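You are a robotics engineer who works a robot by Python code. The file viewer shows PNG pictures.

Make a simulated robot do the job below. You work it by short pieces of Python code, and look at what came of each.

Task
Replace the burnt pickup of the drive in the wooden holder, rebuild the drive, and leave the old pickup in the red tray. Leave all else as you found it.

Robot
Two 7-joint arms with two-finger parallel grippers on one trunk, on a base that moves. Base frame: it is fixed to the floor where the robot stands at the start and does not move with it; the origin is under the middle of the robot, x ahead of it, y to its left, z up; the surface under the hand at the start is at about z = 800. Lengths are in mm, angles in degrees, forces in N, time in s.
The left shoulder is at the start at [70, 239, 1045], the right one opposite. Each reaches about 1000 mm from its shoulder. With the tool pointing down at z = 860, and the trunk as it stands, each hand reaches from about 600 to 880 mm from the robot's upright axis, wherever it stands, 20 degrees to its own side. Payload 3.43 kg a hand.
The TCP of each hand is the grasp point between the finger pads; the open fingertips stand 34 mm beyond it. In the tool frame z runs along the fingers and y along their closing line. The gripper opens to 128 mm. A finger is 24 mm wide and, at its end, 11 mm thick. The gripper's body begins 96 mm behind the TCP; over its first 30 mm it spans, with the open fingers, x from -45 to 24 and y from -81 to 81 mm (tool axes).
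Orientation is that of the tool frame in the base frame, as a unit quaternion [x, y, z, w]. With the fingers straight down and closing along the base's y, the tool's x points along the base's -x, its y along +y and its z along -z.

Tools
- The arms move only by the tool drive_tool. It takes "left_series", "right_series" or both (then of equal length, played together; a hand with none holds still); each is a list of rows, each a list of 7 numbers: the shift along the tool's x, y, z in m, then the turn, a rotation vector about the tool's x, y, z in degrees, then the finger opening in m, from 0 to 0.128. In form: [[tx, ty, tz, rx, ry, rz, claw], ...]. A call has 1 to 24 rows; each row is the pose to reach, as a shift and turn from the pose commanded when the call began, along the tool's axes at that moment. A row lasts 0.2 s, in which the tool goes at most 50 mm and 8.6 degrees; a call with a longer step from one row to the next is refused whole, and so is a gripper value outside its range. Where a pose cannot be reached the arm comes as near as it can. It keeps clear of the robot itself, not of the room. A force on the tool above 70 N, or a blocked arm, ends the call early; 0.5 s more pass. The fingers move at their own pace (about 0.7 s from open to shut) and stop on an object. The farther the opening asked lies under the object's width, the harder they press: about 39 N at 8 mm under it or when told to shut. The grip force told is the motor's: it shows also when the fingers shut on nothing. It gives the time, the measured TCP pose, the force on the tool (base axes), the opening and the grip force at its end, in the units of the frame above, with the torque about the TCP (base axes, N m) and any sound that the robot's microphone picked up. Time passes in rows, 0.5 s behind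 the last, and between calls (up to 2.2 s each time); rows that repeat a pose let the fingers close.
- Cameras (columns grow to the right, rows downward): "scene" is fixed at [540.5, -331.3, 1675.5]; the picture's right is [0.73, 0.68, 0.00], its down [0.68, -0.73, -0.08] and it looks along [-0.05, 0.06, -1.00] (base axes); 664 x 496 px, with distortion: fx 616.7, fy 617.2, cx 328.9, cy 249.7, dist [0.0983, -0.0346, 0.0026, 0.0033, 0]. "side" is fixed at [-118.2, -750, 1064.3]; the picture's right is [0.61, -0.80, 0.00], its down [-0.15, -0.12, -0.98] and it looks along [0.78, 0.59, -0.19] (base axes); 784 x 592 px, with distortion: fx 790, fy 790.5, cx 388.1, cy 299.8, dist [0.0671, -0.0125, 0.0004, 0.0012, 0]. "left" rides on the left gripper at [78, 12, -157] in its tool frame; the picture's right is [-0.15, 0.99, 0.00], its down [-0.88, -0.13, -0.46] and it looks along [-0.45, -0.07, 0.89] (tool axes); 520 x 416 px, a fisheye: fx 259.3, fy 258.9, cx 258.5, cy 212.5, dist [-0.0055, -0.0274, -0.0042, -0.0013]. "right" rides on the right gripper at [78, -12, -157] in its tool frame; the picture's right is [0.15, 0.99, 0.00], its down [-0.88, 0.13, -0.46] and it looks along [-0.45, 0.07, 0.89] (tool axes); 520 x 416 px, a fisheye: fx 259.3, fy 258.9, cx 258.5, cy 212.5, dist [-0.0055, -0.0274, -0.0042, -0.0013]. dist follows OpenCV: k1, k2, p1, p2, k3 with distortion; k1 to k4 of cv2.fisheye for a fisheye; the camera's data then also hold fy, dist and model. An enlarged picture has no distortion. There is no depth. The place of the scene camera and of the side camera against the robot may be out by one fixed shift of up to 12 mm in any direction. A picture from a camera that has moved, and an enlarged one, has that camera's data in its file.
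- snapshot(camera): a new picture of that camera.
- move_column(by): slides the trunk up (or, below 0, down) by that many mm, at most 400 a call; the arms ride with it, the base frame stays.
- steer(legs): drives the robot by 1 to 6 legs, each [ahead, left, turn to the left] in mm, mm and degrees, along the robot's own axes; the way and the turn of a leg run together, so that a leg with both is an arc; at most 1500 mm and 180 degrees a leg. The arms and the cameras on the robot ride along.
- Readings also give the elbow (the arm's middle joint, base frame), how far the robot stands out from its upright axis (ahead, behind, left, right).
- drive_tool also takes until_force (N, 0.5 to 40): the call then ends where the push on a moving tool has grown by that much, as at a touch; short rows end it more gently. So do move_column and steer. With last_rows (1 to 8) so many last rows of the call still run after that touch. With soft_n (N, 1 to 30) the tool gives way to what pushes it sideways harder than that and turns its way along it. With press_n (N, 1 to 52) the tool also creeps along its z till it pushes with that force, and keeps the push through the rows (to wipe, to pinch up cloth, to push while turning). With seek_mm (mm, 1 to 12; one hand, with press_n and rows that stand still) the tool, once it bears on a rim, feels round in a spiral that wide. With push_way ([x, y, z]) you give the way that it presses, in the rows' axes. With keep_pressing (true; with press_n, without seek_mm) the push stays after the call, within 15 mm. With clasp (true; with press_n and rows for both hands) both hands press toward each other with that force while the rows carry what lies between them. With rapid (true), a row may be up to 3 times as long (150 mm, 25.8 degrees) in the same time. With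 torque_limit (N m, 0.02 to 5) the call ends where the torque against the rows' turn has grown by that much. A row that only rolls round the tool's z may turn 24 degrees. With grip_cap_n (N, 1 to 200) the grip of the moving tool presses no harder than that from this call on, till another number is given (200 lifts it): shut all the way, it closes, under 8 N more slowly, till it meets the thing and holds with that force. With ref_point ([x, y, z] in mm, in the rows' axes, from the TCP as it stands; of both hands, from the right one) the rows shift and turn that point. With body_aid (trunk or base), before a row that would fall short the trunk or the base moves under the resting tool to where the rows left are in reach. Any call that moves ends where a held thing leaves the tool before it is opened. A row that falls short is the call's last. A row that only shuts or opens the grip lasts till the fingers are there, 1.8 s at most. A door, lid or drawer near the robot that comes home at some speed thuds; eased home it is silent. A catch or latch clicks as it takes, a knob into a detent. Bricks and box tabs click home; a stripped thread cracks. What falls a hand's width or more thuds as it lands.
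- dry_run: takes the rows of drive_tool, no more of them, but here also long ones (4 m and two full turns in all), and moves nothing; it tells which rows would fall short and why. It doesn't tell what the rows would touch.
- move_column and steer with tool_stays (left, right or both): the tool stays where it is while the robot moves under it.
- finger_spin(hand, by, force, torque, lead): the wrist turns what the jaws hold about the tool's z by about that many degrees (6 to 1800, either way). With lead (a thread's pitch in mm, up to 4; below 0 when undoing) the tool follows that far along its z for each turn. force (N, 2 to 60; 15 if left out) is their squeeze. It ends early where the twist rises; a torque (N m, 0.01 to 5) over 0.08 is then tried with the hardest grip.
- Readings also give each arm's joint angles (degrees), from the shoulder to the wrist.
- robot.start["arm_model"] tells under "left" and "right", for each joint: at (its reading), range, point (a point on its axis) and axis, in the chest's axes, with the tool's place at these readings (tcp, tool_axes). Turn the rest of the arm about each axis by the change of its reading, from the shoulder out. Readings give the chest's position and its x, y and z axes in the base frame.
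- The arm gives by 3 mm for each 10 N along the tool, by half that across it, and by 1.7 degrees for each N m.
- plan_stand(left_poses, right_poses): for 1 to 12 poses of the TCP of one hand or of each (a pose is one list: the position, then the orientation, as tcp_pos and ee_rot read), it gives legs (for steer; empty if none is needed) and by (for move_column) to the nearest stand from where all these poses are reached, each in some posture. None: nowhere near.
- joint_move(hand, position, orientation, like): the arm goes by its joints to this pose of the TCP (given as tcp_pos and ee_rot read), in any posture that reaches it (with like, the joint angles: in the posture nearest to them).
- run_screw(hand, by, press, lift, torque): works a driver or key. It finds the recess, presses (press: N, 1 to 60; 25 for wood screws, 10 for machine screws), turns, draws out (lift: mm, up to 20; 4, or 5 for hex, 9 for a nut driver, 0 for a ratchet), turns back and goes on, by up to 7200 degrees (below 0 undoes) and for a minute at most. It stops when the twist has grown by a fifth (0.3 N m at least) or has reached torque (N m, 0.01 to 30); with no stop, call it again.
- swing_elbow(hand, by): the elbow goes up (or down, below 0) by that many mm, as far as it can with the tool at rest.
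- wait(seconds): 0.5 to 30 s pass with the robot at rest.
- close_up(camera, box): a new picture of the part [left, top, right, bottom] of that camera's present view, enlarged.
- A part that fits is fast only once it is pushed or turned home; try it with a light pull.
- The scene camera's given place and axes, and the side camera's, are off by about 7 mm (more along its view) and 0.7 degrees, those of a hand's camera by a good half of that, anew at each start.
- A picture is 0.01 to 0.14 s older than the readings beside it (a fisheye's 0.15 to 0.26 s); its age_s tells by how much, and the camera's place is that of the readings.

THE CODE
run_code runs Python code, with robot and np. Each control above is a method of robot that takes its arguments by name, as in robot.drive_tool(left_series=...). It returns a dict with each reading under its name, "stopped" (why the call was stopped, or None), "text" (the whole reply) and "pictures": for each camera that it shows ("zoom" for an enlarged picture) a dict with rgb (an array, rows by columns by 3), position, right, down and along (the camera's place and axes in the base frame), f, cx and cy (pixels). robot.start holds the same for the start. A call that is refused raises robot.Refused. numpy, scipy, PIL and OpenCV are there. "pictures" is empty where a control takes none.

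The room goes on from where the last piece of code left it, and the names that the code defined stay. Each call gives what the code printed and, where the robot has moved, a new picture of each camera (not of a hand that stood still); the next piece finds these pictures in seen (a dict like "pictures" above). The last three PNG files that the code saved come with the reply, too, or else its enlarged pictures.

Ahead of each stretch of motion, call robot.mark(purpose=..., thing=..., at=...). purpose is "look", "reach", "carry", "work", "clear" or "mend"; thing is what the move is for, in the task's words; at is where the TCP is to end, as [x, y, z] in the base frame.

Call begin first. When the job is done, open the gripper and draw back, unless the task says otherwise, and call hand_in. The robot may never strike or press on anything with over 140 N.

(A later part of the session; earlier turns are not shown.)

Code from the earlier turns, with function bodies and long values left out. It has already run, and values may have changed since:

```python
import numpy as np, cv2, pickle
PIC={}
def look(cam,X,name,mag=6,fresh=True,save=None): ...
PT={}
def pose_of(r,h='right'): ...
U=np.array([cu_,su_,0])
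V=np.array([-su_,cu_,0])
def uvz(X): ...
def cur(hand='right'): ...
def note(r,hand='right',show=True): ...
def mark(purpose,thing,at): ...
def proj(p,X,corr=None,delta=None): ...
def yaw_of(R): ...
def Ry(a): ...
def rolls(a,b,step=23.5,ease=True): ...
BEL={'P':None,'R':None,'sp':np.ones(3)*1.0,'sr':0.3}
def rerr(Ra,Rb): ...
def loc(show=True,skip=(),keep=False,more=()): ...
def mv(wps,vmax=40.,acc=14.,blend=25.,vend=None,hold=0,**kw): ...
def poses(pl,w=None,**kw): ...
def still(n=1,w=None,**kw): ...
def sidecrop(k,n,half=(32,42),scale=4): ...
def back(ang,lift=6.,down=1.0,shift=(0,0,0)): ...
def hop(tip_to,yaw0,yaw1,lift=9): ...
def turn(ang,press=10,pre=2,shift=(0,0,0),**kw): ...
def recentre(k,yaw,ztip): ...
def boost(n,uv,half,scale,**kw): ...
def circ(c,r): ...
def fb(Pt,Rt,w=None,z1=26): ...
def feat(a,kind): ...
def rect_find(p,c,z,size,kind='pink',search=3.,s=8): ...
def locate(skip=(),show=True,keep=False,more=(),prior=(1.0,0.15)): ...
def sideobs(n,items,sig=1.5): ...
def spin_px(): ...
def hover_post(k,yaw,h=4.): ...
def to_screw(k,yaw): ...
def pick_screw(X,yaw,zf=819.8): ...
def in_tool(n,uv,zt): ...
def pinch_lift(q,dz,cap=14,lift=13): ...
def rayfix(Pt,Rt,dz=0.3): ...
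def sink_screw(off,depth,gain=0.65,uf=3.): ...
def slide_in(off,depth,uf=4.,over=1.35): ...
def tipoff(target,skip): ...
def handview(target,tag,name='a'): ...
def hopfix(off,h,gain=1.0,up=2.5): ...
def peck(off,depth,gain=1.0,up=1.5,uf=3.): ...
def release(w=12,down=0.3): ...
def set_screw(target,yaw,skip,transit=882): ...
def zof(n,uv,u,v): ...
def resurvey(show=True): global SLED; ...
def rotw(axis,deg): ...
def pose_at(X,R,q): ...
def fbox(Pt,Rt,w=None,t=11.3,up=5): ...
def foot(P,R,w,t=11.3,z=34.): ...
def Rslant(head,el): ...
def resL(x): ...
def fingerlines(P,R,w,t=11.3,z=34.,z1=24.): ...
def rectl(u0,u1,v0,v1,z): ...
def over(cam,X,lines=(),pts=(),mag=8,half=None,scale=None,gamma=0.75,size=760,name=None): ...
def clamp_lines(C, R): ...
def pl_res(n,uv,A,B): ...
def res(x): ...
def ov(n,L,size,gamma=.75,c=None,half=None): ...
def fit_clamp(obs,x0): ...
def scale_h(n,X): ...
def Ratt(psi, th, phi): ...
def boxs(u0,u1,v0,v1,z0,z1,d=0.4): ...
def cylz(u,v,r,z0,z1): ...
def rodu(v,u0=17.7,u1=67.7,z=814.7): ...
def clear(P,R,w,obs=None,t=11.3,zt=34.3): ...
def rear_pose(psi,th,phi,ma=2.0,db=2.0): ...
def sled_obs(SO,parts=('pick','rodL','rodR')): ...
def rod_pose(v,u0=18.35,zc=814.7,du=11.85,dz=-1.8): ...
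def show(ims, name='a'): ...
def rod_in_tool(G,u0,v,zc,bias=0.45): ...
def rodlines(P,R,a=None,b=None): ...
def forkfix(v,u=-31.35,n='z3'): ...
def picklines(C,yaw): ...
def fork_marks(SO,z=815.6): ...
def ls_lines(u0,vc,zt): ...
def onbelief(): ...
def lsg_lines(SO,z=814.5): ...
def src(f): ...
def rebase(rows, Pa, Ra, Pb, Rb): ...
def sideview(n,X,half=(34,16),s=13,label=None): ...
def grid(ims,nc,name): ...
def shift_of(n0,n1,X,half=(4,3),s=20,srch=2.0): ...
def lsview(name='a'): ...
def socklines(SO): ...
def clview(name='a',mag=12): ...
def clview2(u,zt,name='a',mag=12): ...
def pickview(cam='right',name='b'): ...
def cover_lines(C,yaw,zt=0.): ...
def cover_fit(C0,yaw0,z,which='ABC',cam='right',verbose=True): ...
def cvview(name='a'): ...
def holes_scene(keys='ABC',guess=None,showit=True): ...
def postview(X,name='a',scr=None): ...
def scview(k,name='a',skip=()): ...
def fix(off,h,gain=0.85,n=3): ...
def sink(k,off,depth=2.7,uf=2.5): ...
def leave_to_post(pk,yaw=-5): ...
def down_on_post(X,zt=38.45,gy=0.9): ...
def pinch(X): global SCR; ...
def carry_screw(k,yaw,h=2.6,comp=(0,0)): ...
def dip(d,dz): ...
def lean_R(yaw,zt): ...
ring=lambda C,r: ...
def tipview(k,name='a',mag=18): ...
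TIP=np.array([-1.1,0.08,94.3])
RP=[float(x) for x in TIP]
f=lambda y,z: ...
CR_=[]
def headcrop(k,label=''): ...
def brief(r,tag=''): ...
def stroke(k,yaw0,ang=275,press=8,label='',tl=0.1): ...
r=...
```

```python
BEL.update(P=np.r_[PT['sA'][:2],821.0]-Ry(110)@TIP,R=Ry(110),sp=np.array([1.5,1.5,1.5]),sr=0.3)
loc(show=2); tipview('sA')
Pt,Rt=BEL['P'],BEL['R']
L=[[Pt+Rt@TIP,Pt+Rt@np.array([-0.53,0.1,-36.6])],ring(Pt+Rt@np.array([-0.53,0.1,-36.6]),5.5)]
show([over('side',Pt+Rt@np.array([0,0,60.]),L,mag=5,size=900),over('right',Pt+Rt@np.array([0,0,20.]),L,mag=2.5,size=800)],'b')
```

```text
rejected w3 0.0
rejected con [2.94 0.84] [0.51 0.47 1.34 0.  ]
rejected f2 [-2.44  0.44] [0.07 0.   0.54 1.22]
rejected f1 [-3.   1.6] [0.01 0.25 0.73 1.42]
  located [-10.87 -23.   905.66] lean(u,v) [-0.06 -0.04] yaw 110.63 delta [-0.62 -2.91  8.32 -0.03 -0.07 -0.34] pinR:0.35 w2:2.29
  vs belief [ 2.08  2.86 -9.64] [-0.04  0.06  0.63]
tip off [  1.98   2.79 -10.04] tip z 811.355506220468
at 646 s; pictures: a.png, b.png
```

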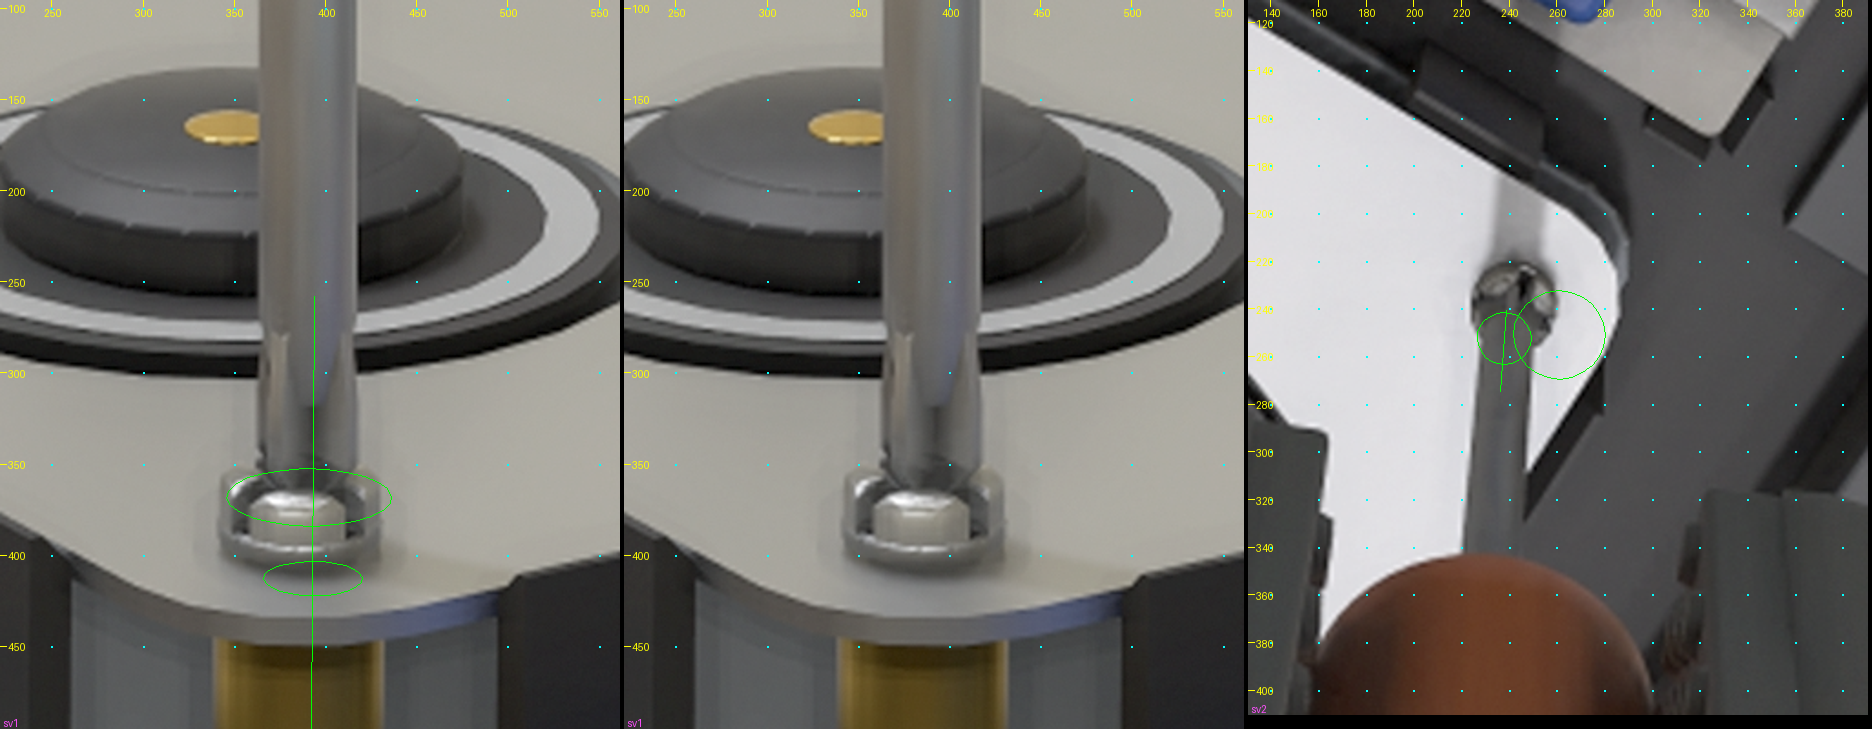

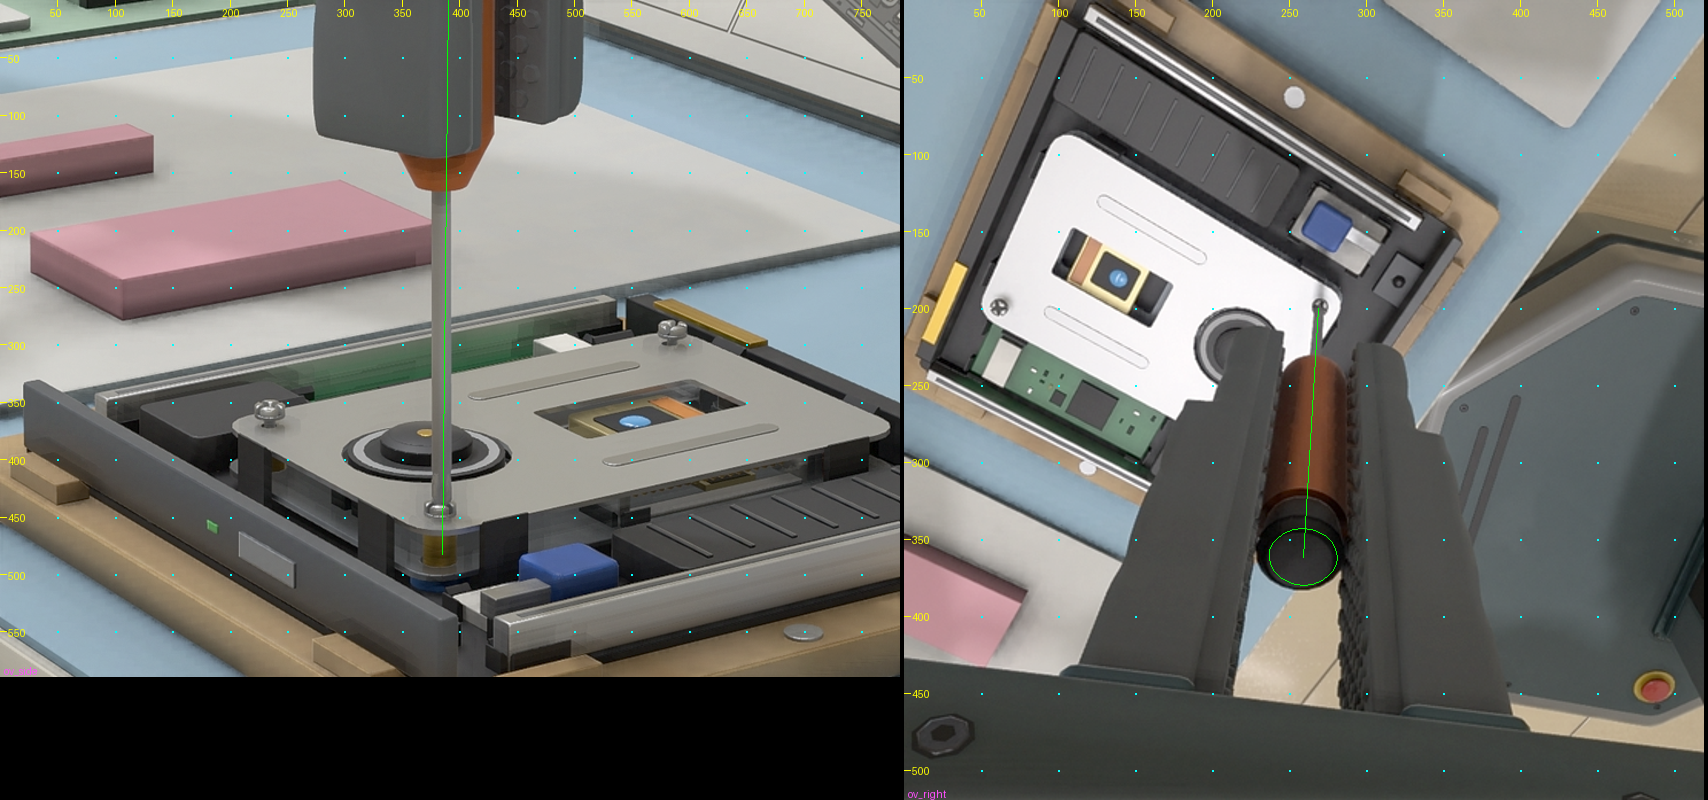

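```python
def back2(ang,lift=6.,shift=(0,0,0),hold=2):
    s=cur()[1].T@np.array(shift,float)/1000
    rows=[[0,0,-lift/1000,0,0,0,0]]+[[float(s[0]),float(s[1]),-lift/1000,0,0,float(a),0] for a in np.r_[np.sign(ang)*5,rolls(np.sign(ang)*5,ang)]]
    rows+=[rows[-1]]*hold
    r=robot.drive_tool(right_series=rows,ref_point=RP); note(r,show=False); return r
r=back2(-278,lift=6,shift=-0.4*U+0.25*V); brief(r)
BEL.update(P=np.r_[PT['sA'][:2],824.5]-Ry(28)@TIP,R=Ry(28),sp=np.array([1.,1.,1.2]),sr=0.3)
loc(); tipview('sA')
```

```text
t649.7 z 918.2 yaw 28 F [0.3, -0.1, 0.9] T [-0.03, -0.02, 0.02] w 15.3 stop: None ["right joints allow a turn about the tool's z of: [320.0, -40.0]"]
  located [-15.57 -26.68 917.76] lean(u,v) [0.01 0.12] yaw 26.98 delta [ 0.84  0.59 -1.11 -0.12 -0.03  0.89] pinR:0.15 f2:0.16 f3:0.40 f1:0.16
  vs belief [-1.23 -1.24 -1.04] [ 0.12 -0.01 -1.02]
tip off [-1.2  -1.05  2.06] tip z 823.4598292707934
at 650 s; pictures: scene, right, side, a.png
```

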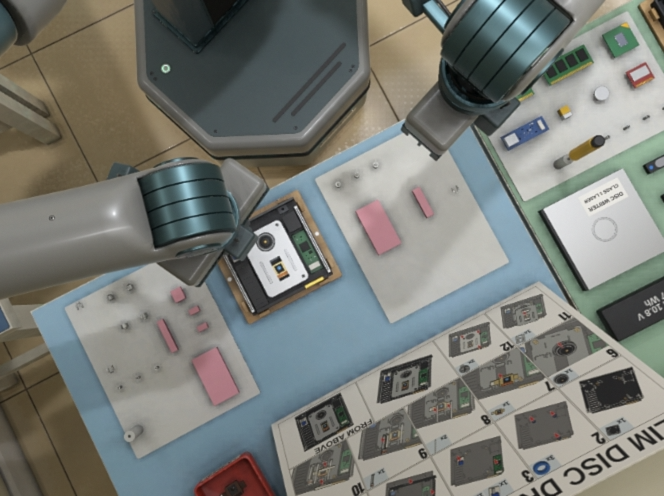

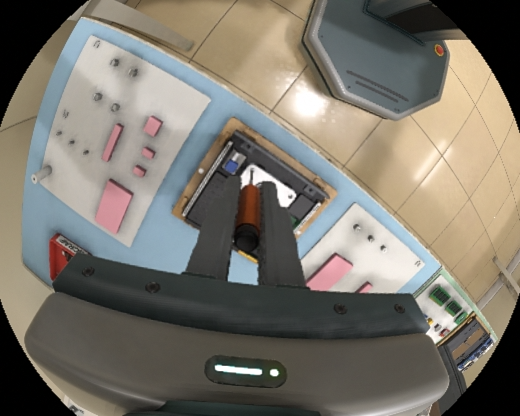

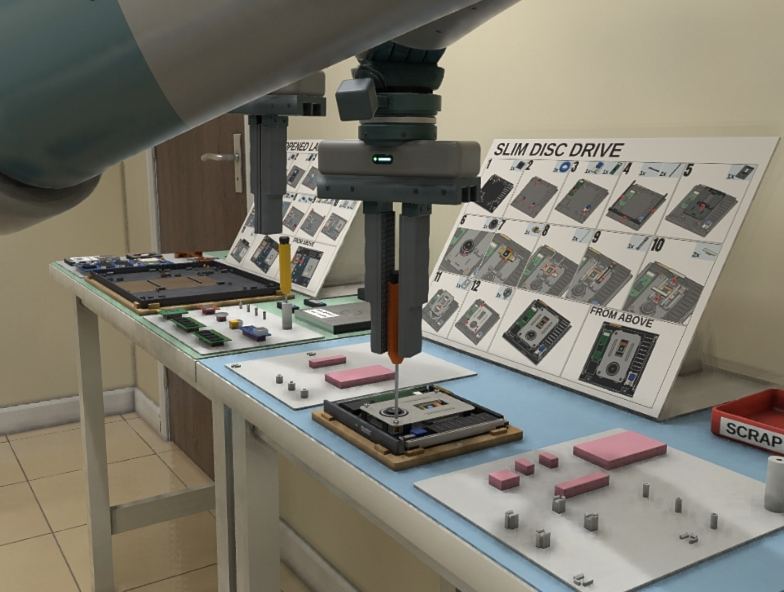

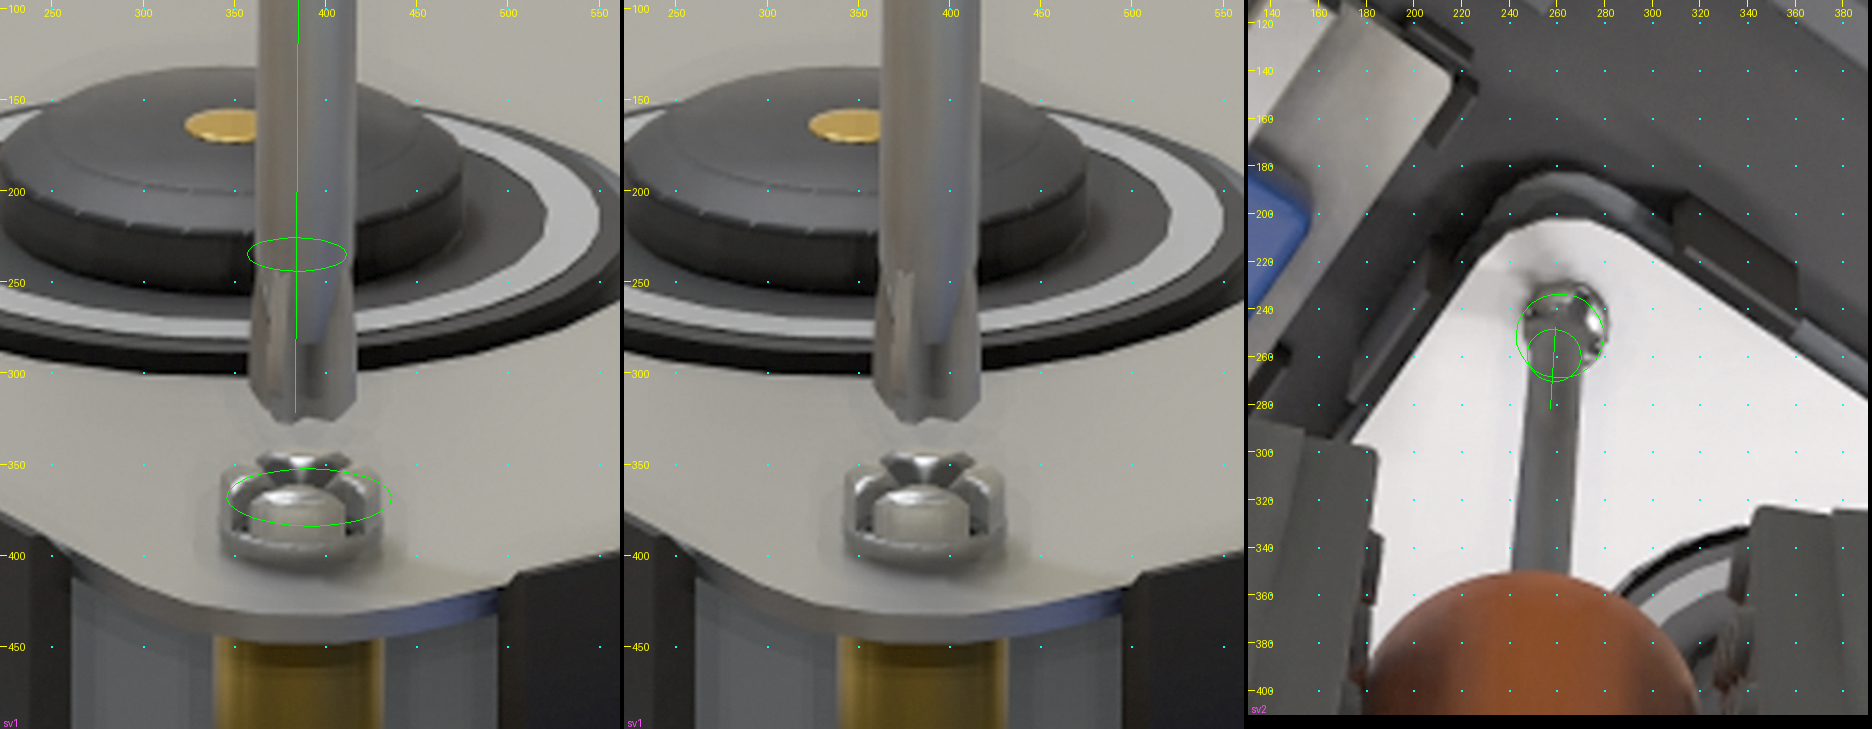

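```python
def turn2(a0,ang,press=9,shift=(0,0,0),dwell=2,slow=None,**kw):
    s=cur()[1].T@np.array(shift,float)/1000; sx,sy=float(s[0]),float(s[1])
    A=([a0/2] if abs(a0)>8 else [])+[a0]*(1+dwell)
    if slow is None: A+=list(np.r_[a0+6,rolls(a0+6,ang)])
    else: A+=list(np.arange(a0+slow,ang+1e-6,slow))
    A=A[:24]
    r=robot.drive_tool(right_series=[[sx,sy,0,0,0,float(a),0] for a in A],press_n=press,ref_point=RP,**kw); note(r,show=False); return r
r=turn2(14,278,shift=0.3*U+0.55*V,torque_limit=0.09); brief(r,'5'); headcrop('sA','5')
show(CR_[-4:],'a')
```

```text
5 t654.5 z 915.0 yaw 110 F [-0.4, -0.7, 8.3] T [-0.02, 0.12, -0.02] w 15.3 stop: None ["right joints allow a turn about the tool's z of: [40.0, -320.0]"]
at 655 s; pictures: scene, right, side, a.png
```

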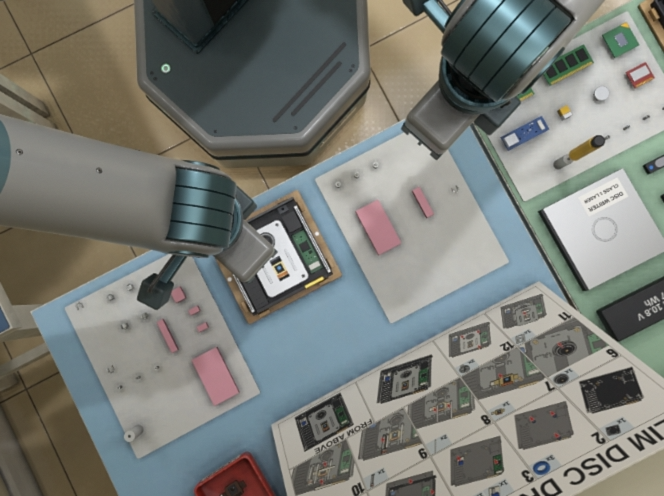

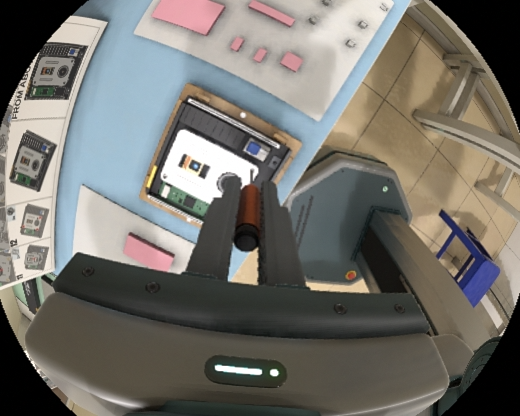

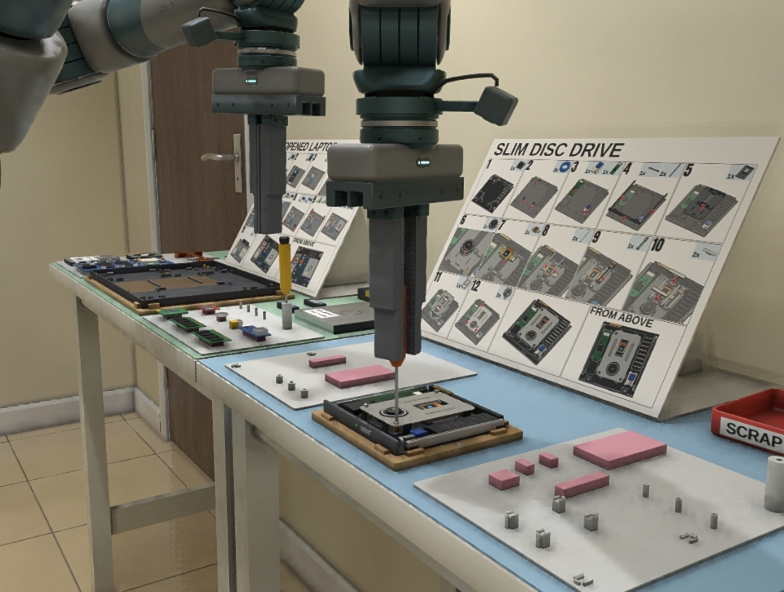

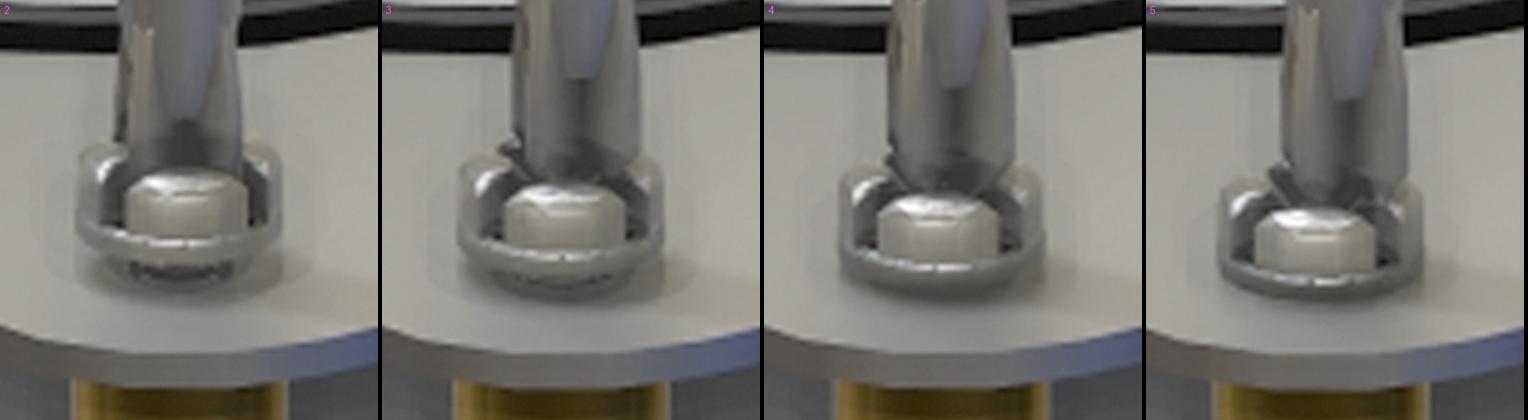

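```python
TIP=np.array([-0.8,0.08,94.3]); RP=[float(x) for x in TIP]
r=back2(-264,lift=5,hold=3); brief(r)
BEL.update(P=np.r_[PT['sA'][:2],823.5]-Ry(14)@TIP,R=Ry(14),sp=np.array([1.,1.,1.2]),sr=0.3)
loc(); tipview('sA')
```

```text
t658.0 z 917.0 yaw 14 F [-0.3, 0.4, 0.0] T [-0.02, 0.04, -0.01] w 15.3 stop: None ["right joints allow a turn about the tool's z of: [310.0, -50.0]"]
  located [-14.6  -24.97 916.5 ] lean(u,v) [-0.07  0.02] yaw 14.05 delta [ 0.21  0.04 -0.03  0.05 -0.04  0.01] pinR:0.11 p1:0.04 p2:0.03 p3:0.04 f2:0.16 f3:0.21 f1:0.14
  vs belief [-0.44  0.16 -1.3 ] [0.02 0.07 0.05]
tip off [-0.56  0.19  0.8 ] tip z 822.2005972795721
at 658 s; pictures: scene, right, side, a.png
```

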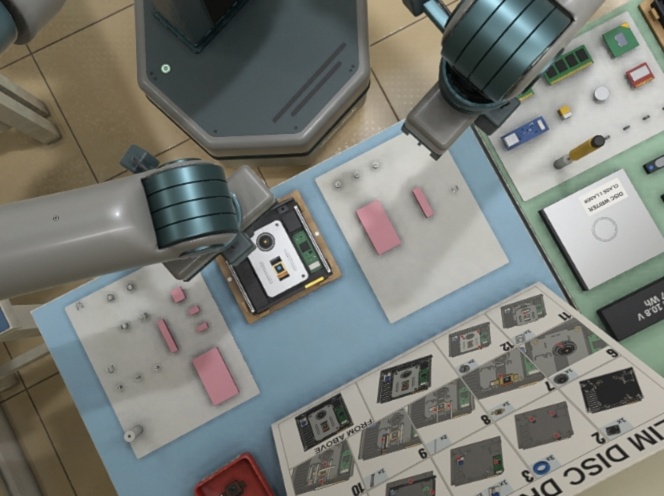

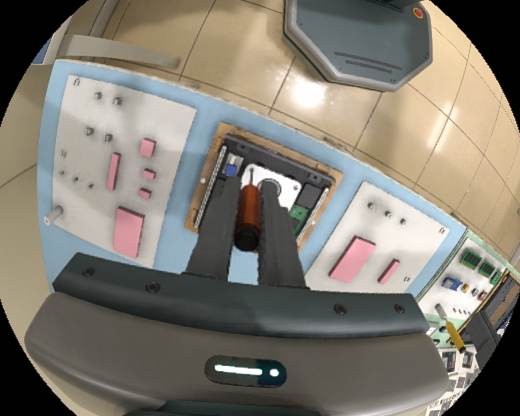

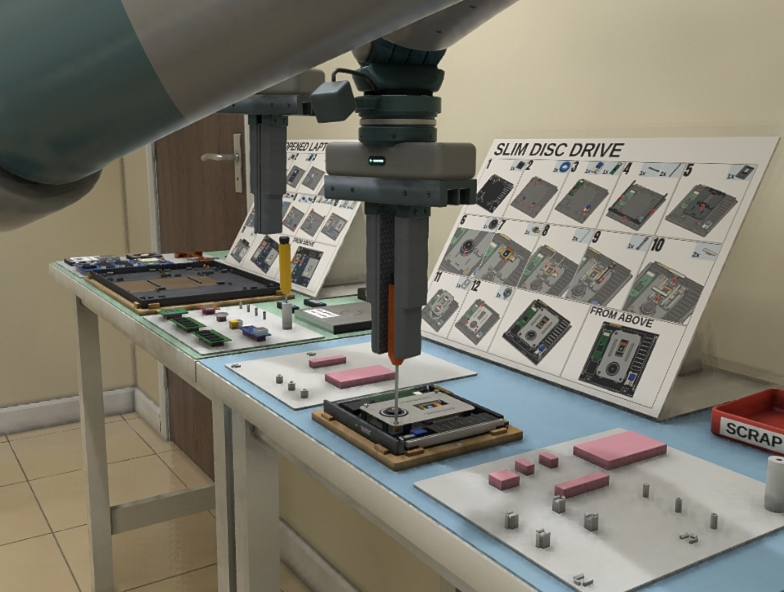

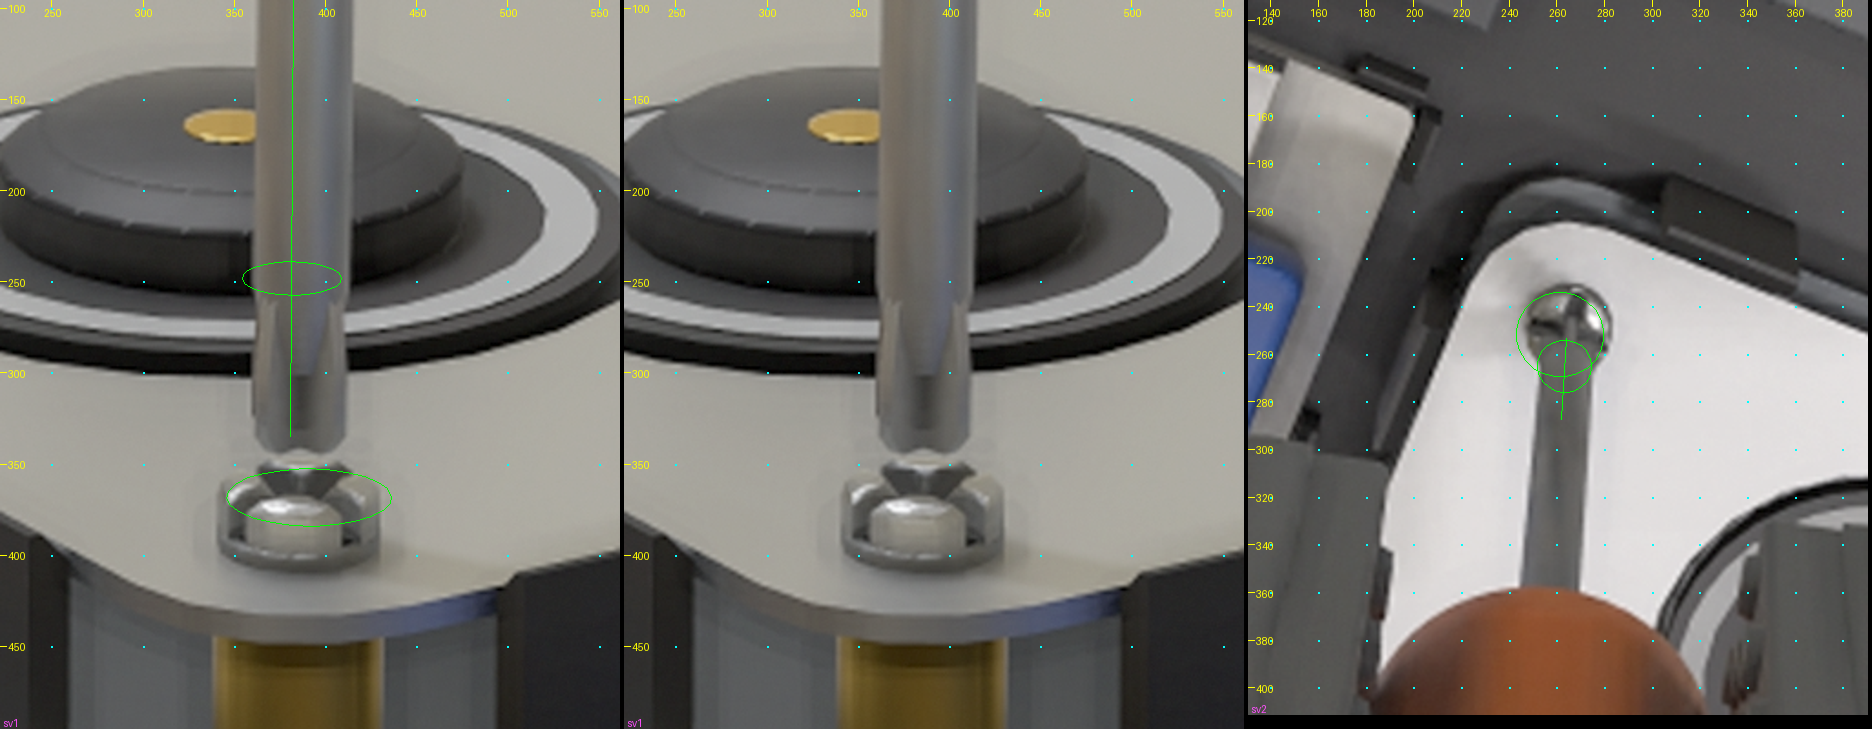

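```python
TIP=np.array([-1.0,0.08,94.3]); RP=[float(x) for x in TIP]
def rowsA(A,shift=(0,0,0)):
    s=cur()[1].T@np.array(shift,float)/1000
    return [[float(s[0]),float(s[1]),0,0,0,float(a),0] for a in A]
A=[1,2,3]+list(np.arange(1,9)*15.+0)+list(120+np.arange(1,14)*7.5)
y0=yaw_of(cur()[1])
r=robot.drive_tool(right_series=rowsA(A),press_n=10,ref_point=RP,torque_limit=0.06); note(r,show=False); brief(r,'6'); print('turned',(y0-yaw_of(cur()[1]))%360); headcrop('sA','6')
show(CR_[-4:],'a')
```

```text
6 t662.6 z 913.9 yaw -131 F [-0.3, 1.1, 1.3] T [0.0, 0.06, 0.0] w 15.3 stop: stopped in row 15 (right hand): the torque grew by the amount asked; the commanded pose is now the measured one ["right joints allow a turn about the tool's z of: [160.0, -200.0]"]
turned 145.10361559725675
at 663 s; pictures: scene, right, side, a.png
```

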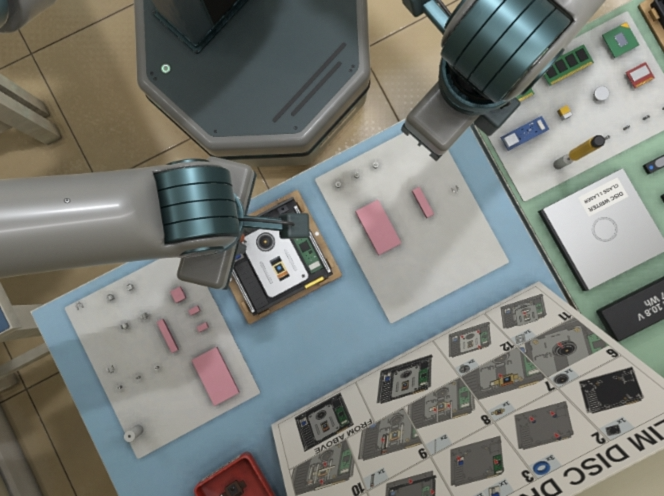

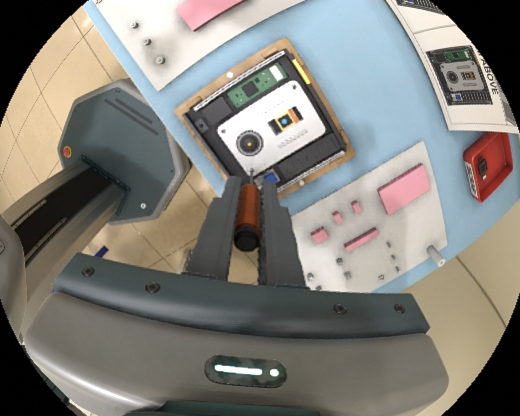

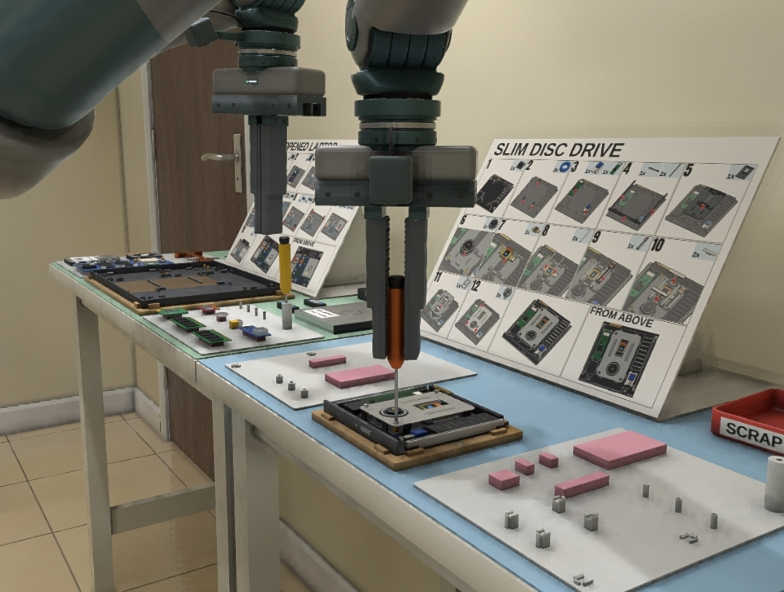

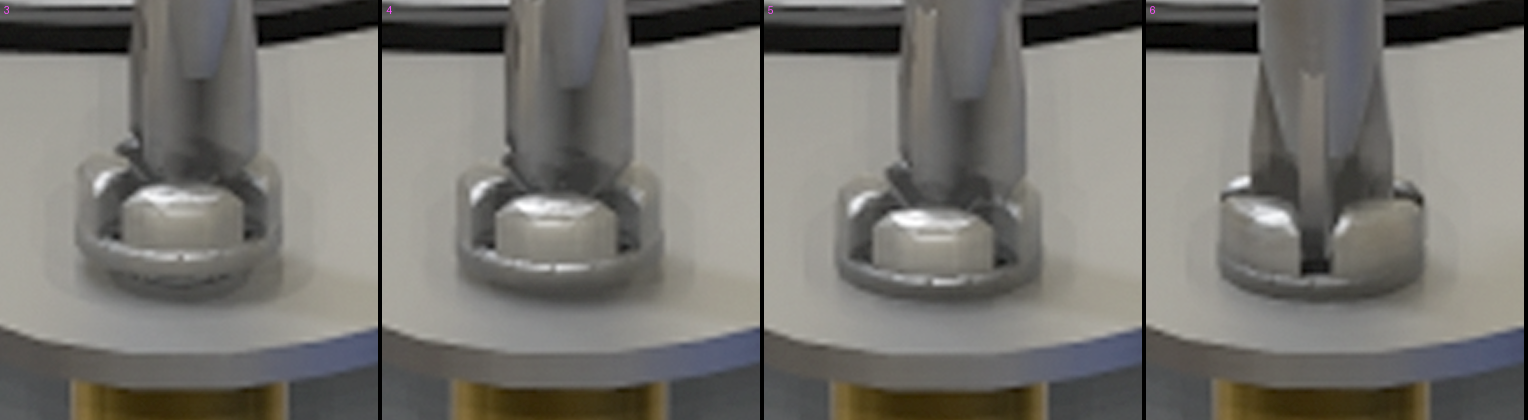

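```python
X=np.r_[PT['sA'][:2],819.0]
names=[]
for k in PIC:
    p=PIC[k]
    if p['cam']=='side' and p['f']>3500:
        u,v=proj(p,X)
        if 30<u<p['rgb'].shape[1]-30 and 30<v<p['rgb'].shape[0]-30: names.append(k)
print(names)
show([sideview(n,X,(5.5,4.5),40) for n in names[:3]+['hc']],'a')
```

```text
['d0a', 't5si', 't6si', 't7si', 't8si', 't9si', 't10si', 'b0', 't0', 'b1', 't1', 'b2', 't2', 't11si', 't', 't12si', 't13si', 't14si', 'b3', 't3', 'y', 't15si', 't18si', 't19si', 't20si', 't21si', 't22si', 't28si', 't29si', 't30si', 't36si', 't37si', 'd42', 'd43', 'd48', 'd50', 't51si', 'd53', 'd54', 'ov_side', 'now', 'pre', 'now2', 'sv1', 'hc']
at 663 s; pictures: a.png
```

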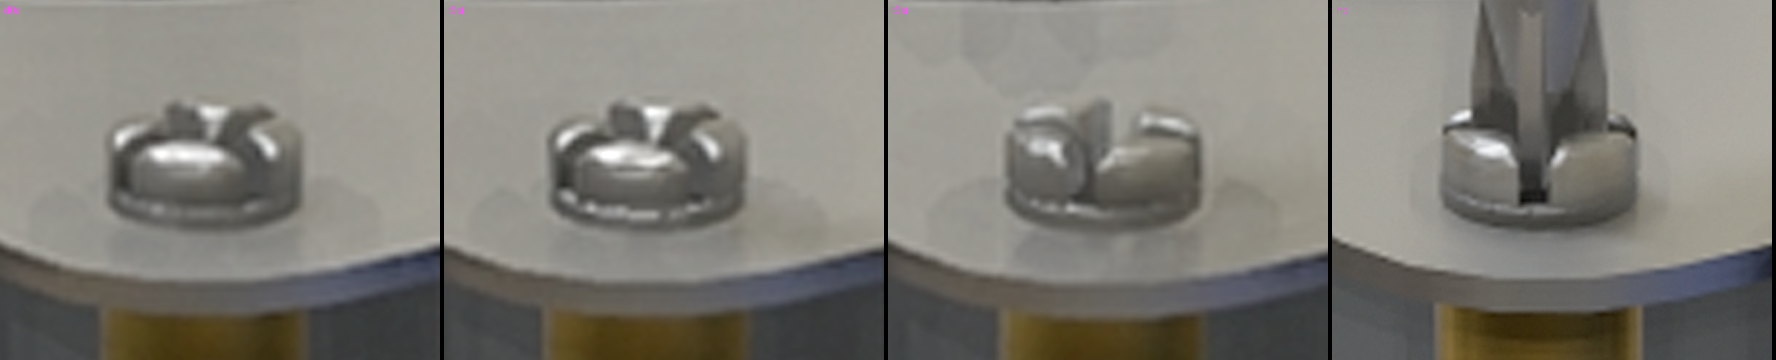

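```python
A=[0,0]+list(np.arange(1,15)*3.)
y0=yaw_of(cur()[1])
r=robot.drive_tool(right_series=rowsA(A),press_n=12,ref_point=RP,torque_limit=0.12); note(r,show=False); brief(r,'7'); print('turned',(y0-yaw_of(cur()[1]))%360); headcrop('sA','7')
show(CR_[-3:],'a')
```

```text
7 t668.2 z 914.6 yaw -164 F [-0.9, 1.6, 0.8] T [0.03, 0.03, -0.01] w 15.3 stop: stopped in row 14 (right hand): the torque grew by the amount asked; the commanded pose is now the measured one ["right joints allow a turn about the tool's z of: [130.0, -230.0]"]
turned 33.06437584293889
at 668 s; pictures: scene, right, side, a.png
```

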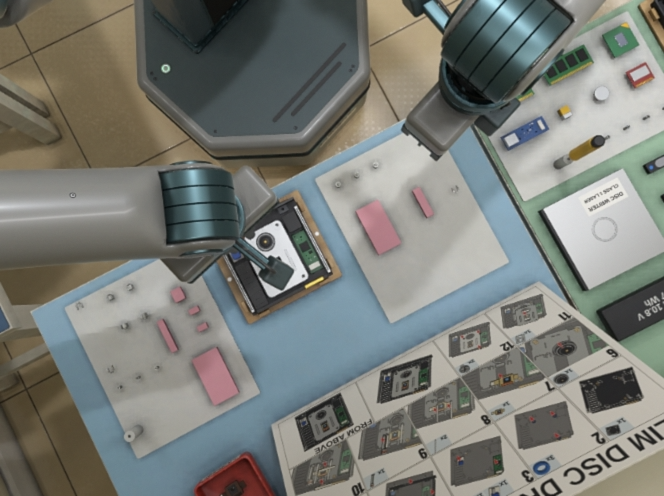

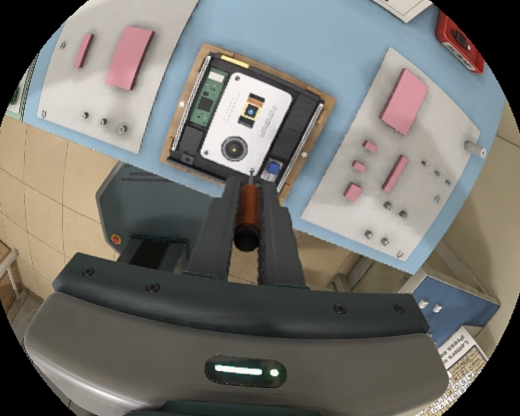

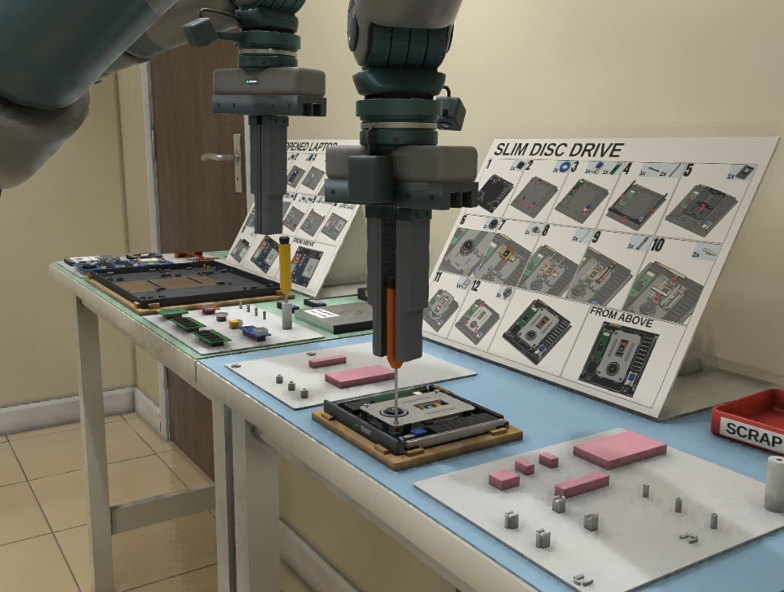

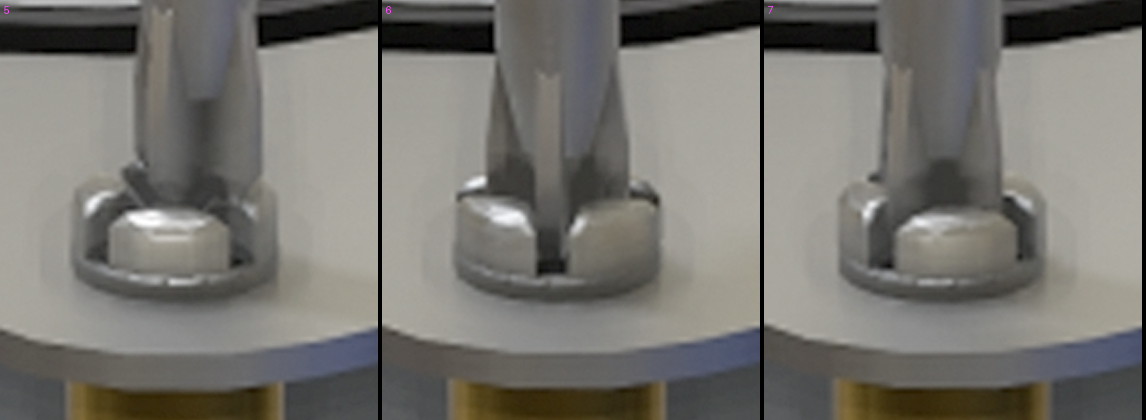

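```python
import inspect
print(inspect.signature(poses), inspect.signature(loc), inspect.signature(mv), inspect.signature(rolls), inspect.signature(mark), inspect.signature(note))
P,R=cur(); print(P,yaw_of(R),R[:,2])
BEL.update(P=np.r_[PT['sA'][:2],819.3]-Ry(-164)@TIP,R=Ry(-164),sp=np.array([1.,1.,1.2]),sr=0.3); print(loc())
print(BEL['P'],yaw_of(BEL['R']),BEL['R'][:,2])
tipview('sA')
pl=hop(np.r_[PT['sB'][:2],824.0],-164,11,lift=9)
for p,Rr in pl: print(np.round(uvz(p+Rr@TIP),1),round(yaw_of(Rr)))
print(PT['sB'],PT['sC'])
```

```text
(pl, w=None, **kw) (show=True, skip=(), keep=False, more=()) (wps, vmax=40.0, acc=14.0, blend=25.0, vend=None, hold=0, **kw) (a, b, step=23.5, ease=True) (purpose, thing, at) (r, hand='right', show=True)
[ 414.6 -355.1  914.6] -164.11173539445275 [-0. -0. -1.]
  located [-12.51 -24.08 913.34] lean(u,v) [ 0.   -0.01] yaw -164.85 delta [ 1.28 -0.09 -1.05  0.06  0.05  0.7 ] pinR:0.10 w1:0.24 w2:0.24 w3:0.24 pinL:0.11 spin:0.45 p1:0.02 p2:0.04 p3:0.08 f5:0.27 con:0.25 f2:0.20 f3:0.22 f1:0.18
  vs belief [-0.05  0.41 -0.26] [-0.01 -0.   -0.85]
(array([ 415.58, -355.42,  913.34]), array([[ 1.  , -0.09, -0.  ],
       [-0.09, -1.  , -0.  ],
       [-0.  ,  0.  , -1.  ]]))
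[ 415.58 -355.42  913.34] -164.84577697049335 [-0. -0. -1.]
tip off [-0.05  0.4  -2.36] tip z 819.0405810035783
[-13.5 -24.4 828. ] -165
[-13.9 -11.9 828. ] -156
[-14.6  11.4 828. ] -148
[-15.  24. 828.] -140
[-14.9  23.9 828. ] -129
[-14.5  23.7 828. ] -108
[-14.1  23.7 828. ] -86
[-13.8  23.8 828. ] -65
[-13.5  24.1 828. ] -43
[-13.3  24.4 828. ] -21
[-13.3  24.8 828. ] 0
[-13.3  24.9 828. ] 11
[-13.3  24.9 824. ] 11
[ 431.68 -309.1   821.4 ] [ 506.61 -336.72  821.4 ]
at 668 s; pictures: a.png
```

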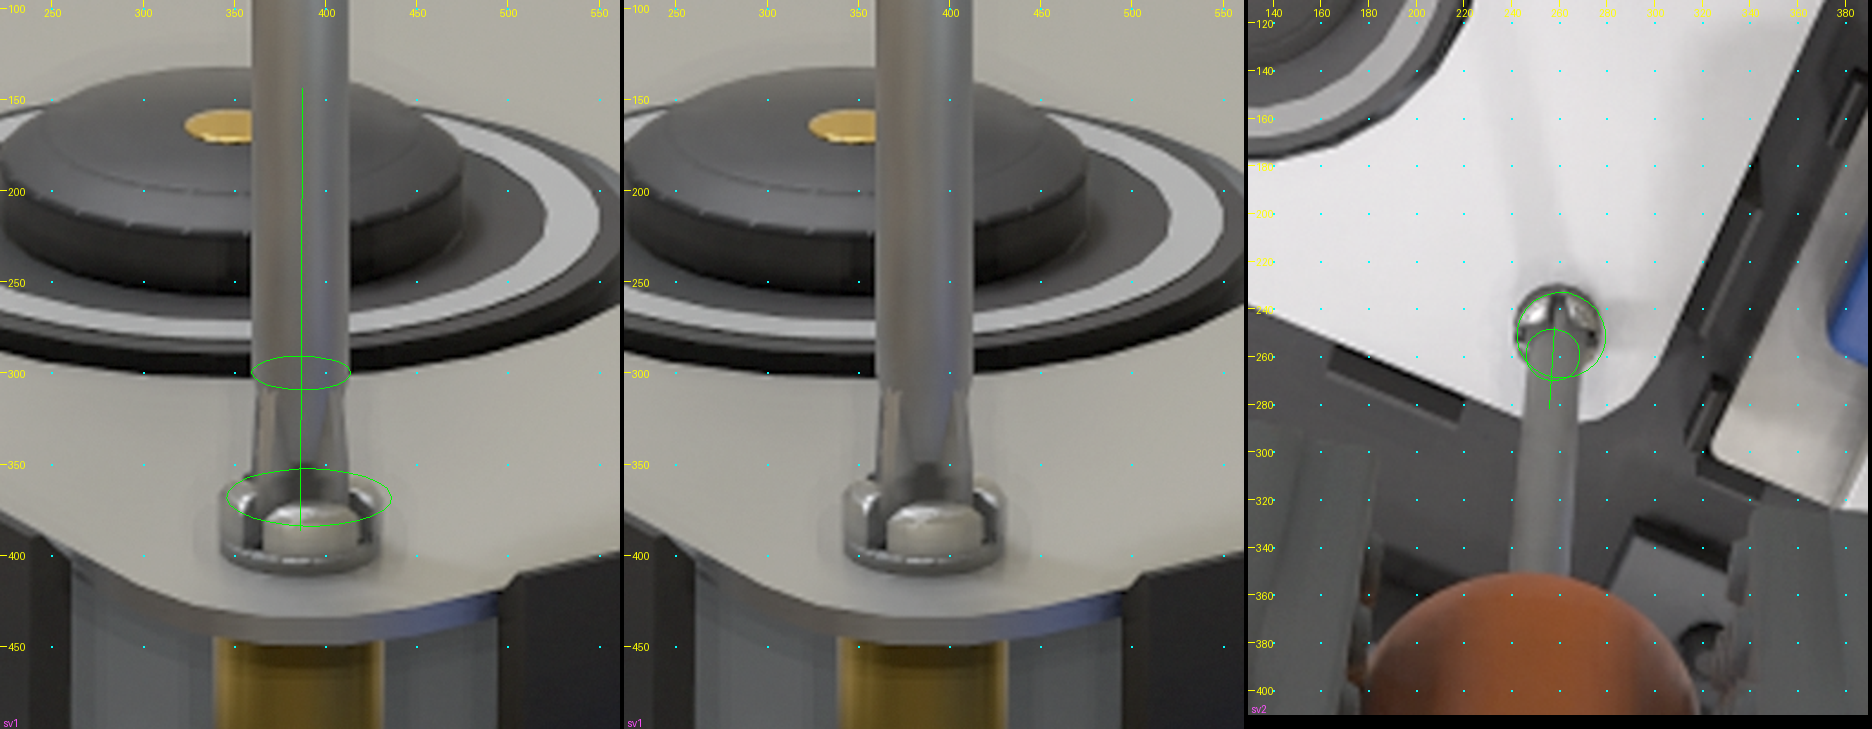

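```python
pl=hop(np.r_[PT['sB'][:2],824.0],-164.8,11,lift=9)
mark('reach','screw B of the cover',pl[-1][0])
r=poses(pl,w=0); brief(r)
loc(); tipview('sB')
```

```text
t671.2 P [ 429.1 -308.   917.4] uvz [-16.13  25.09 917.4 ] rot(u,v,z) [-0.41 -0.31 11.64] w 15.3 gf 38.9 F [-0.9, 0.9, -0.9] T [0.0, 0.01, 0.03] | stop: None ["right joints allow a turn about the tool's z of: [300.0, -60.0]"]
 t671.2 z 917.4 yaw 12 F [-0.9, 0.9, -0.9] T [0.0, 0.01, 0.03] w 15.3 stop: None ["right joints allow a turn about the tool's z of: [300.0, -60.0]"]
  located [-14.99  25.21 918.58] lean(u,v) [ 0.27 -0.48] yaw 11.24 delta [-0.05  0.33 -1.35  0.22 -0.1   0.44] pinR:0.05 p1:0.06 p2:0.08 p3:0.08 f2:0.17 f3:0.25 f1:0.05
  vs belief [-0.69  0.53  0.28] [-0.48 -0.26  0.24]
tip off [-0.26 -0.26  2.88] tip z 824.2840075911157
at 671 s; pictures: scene, right, side, a.png
```

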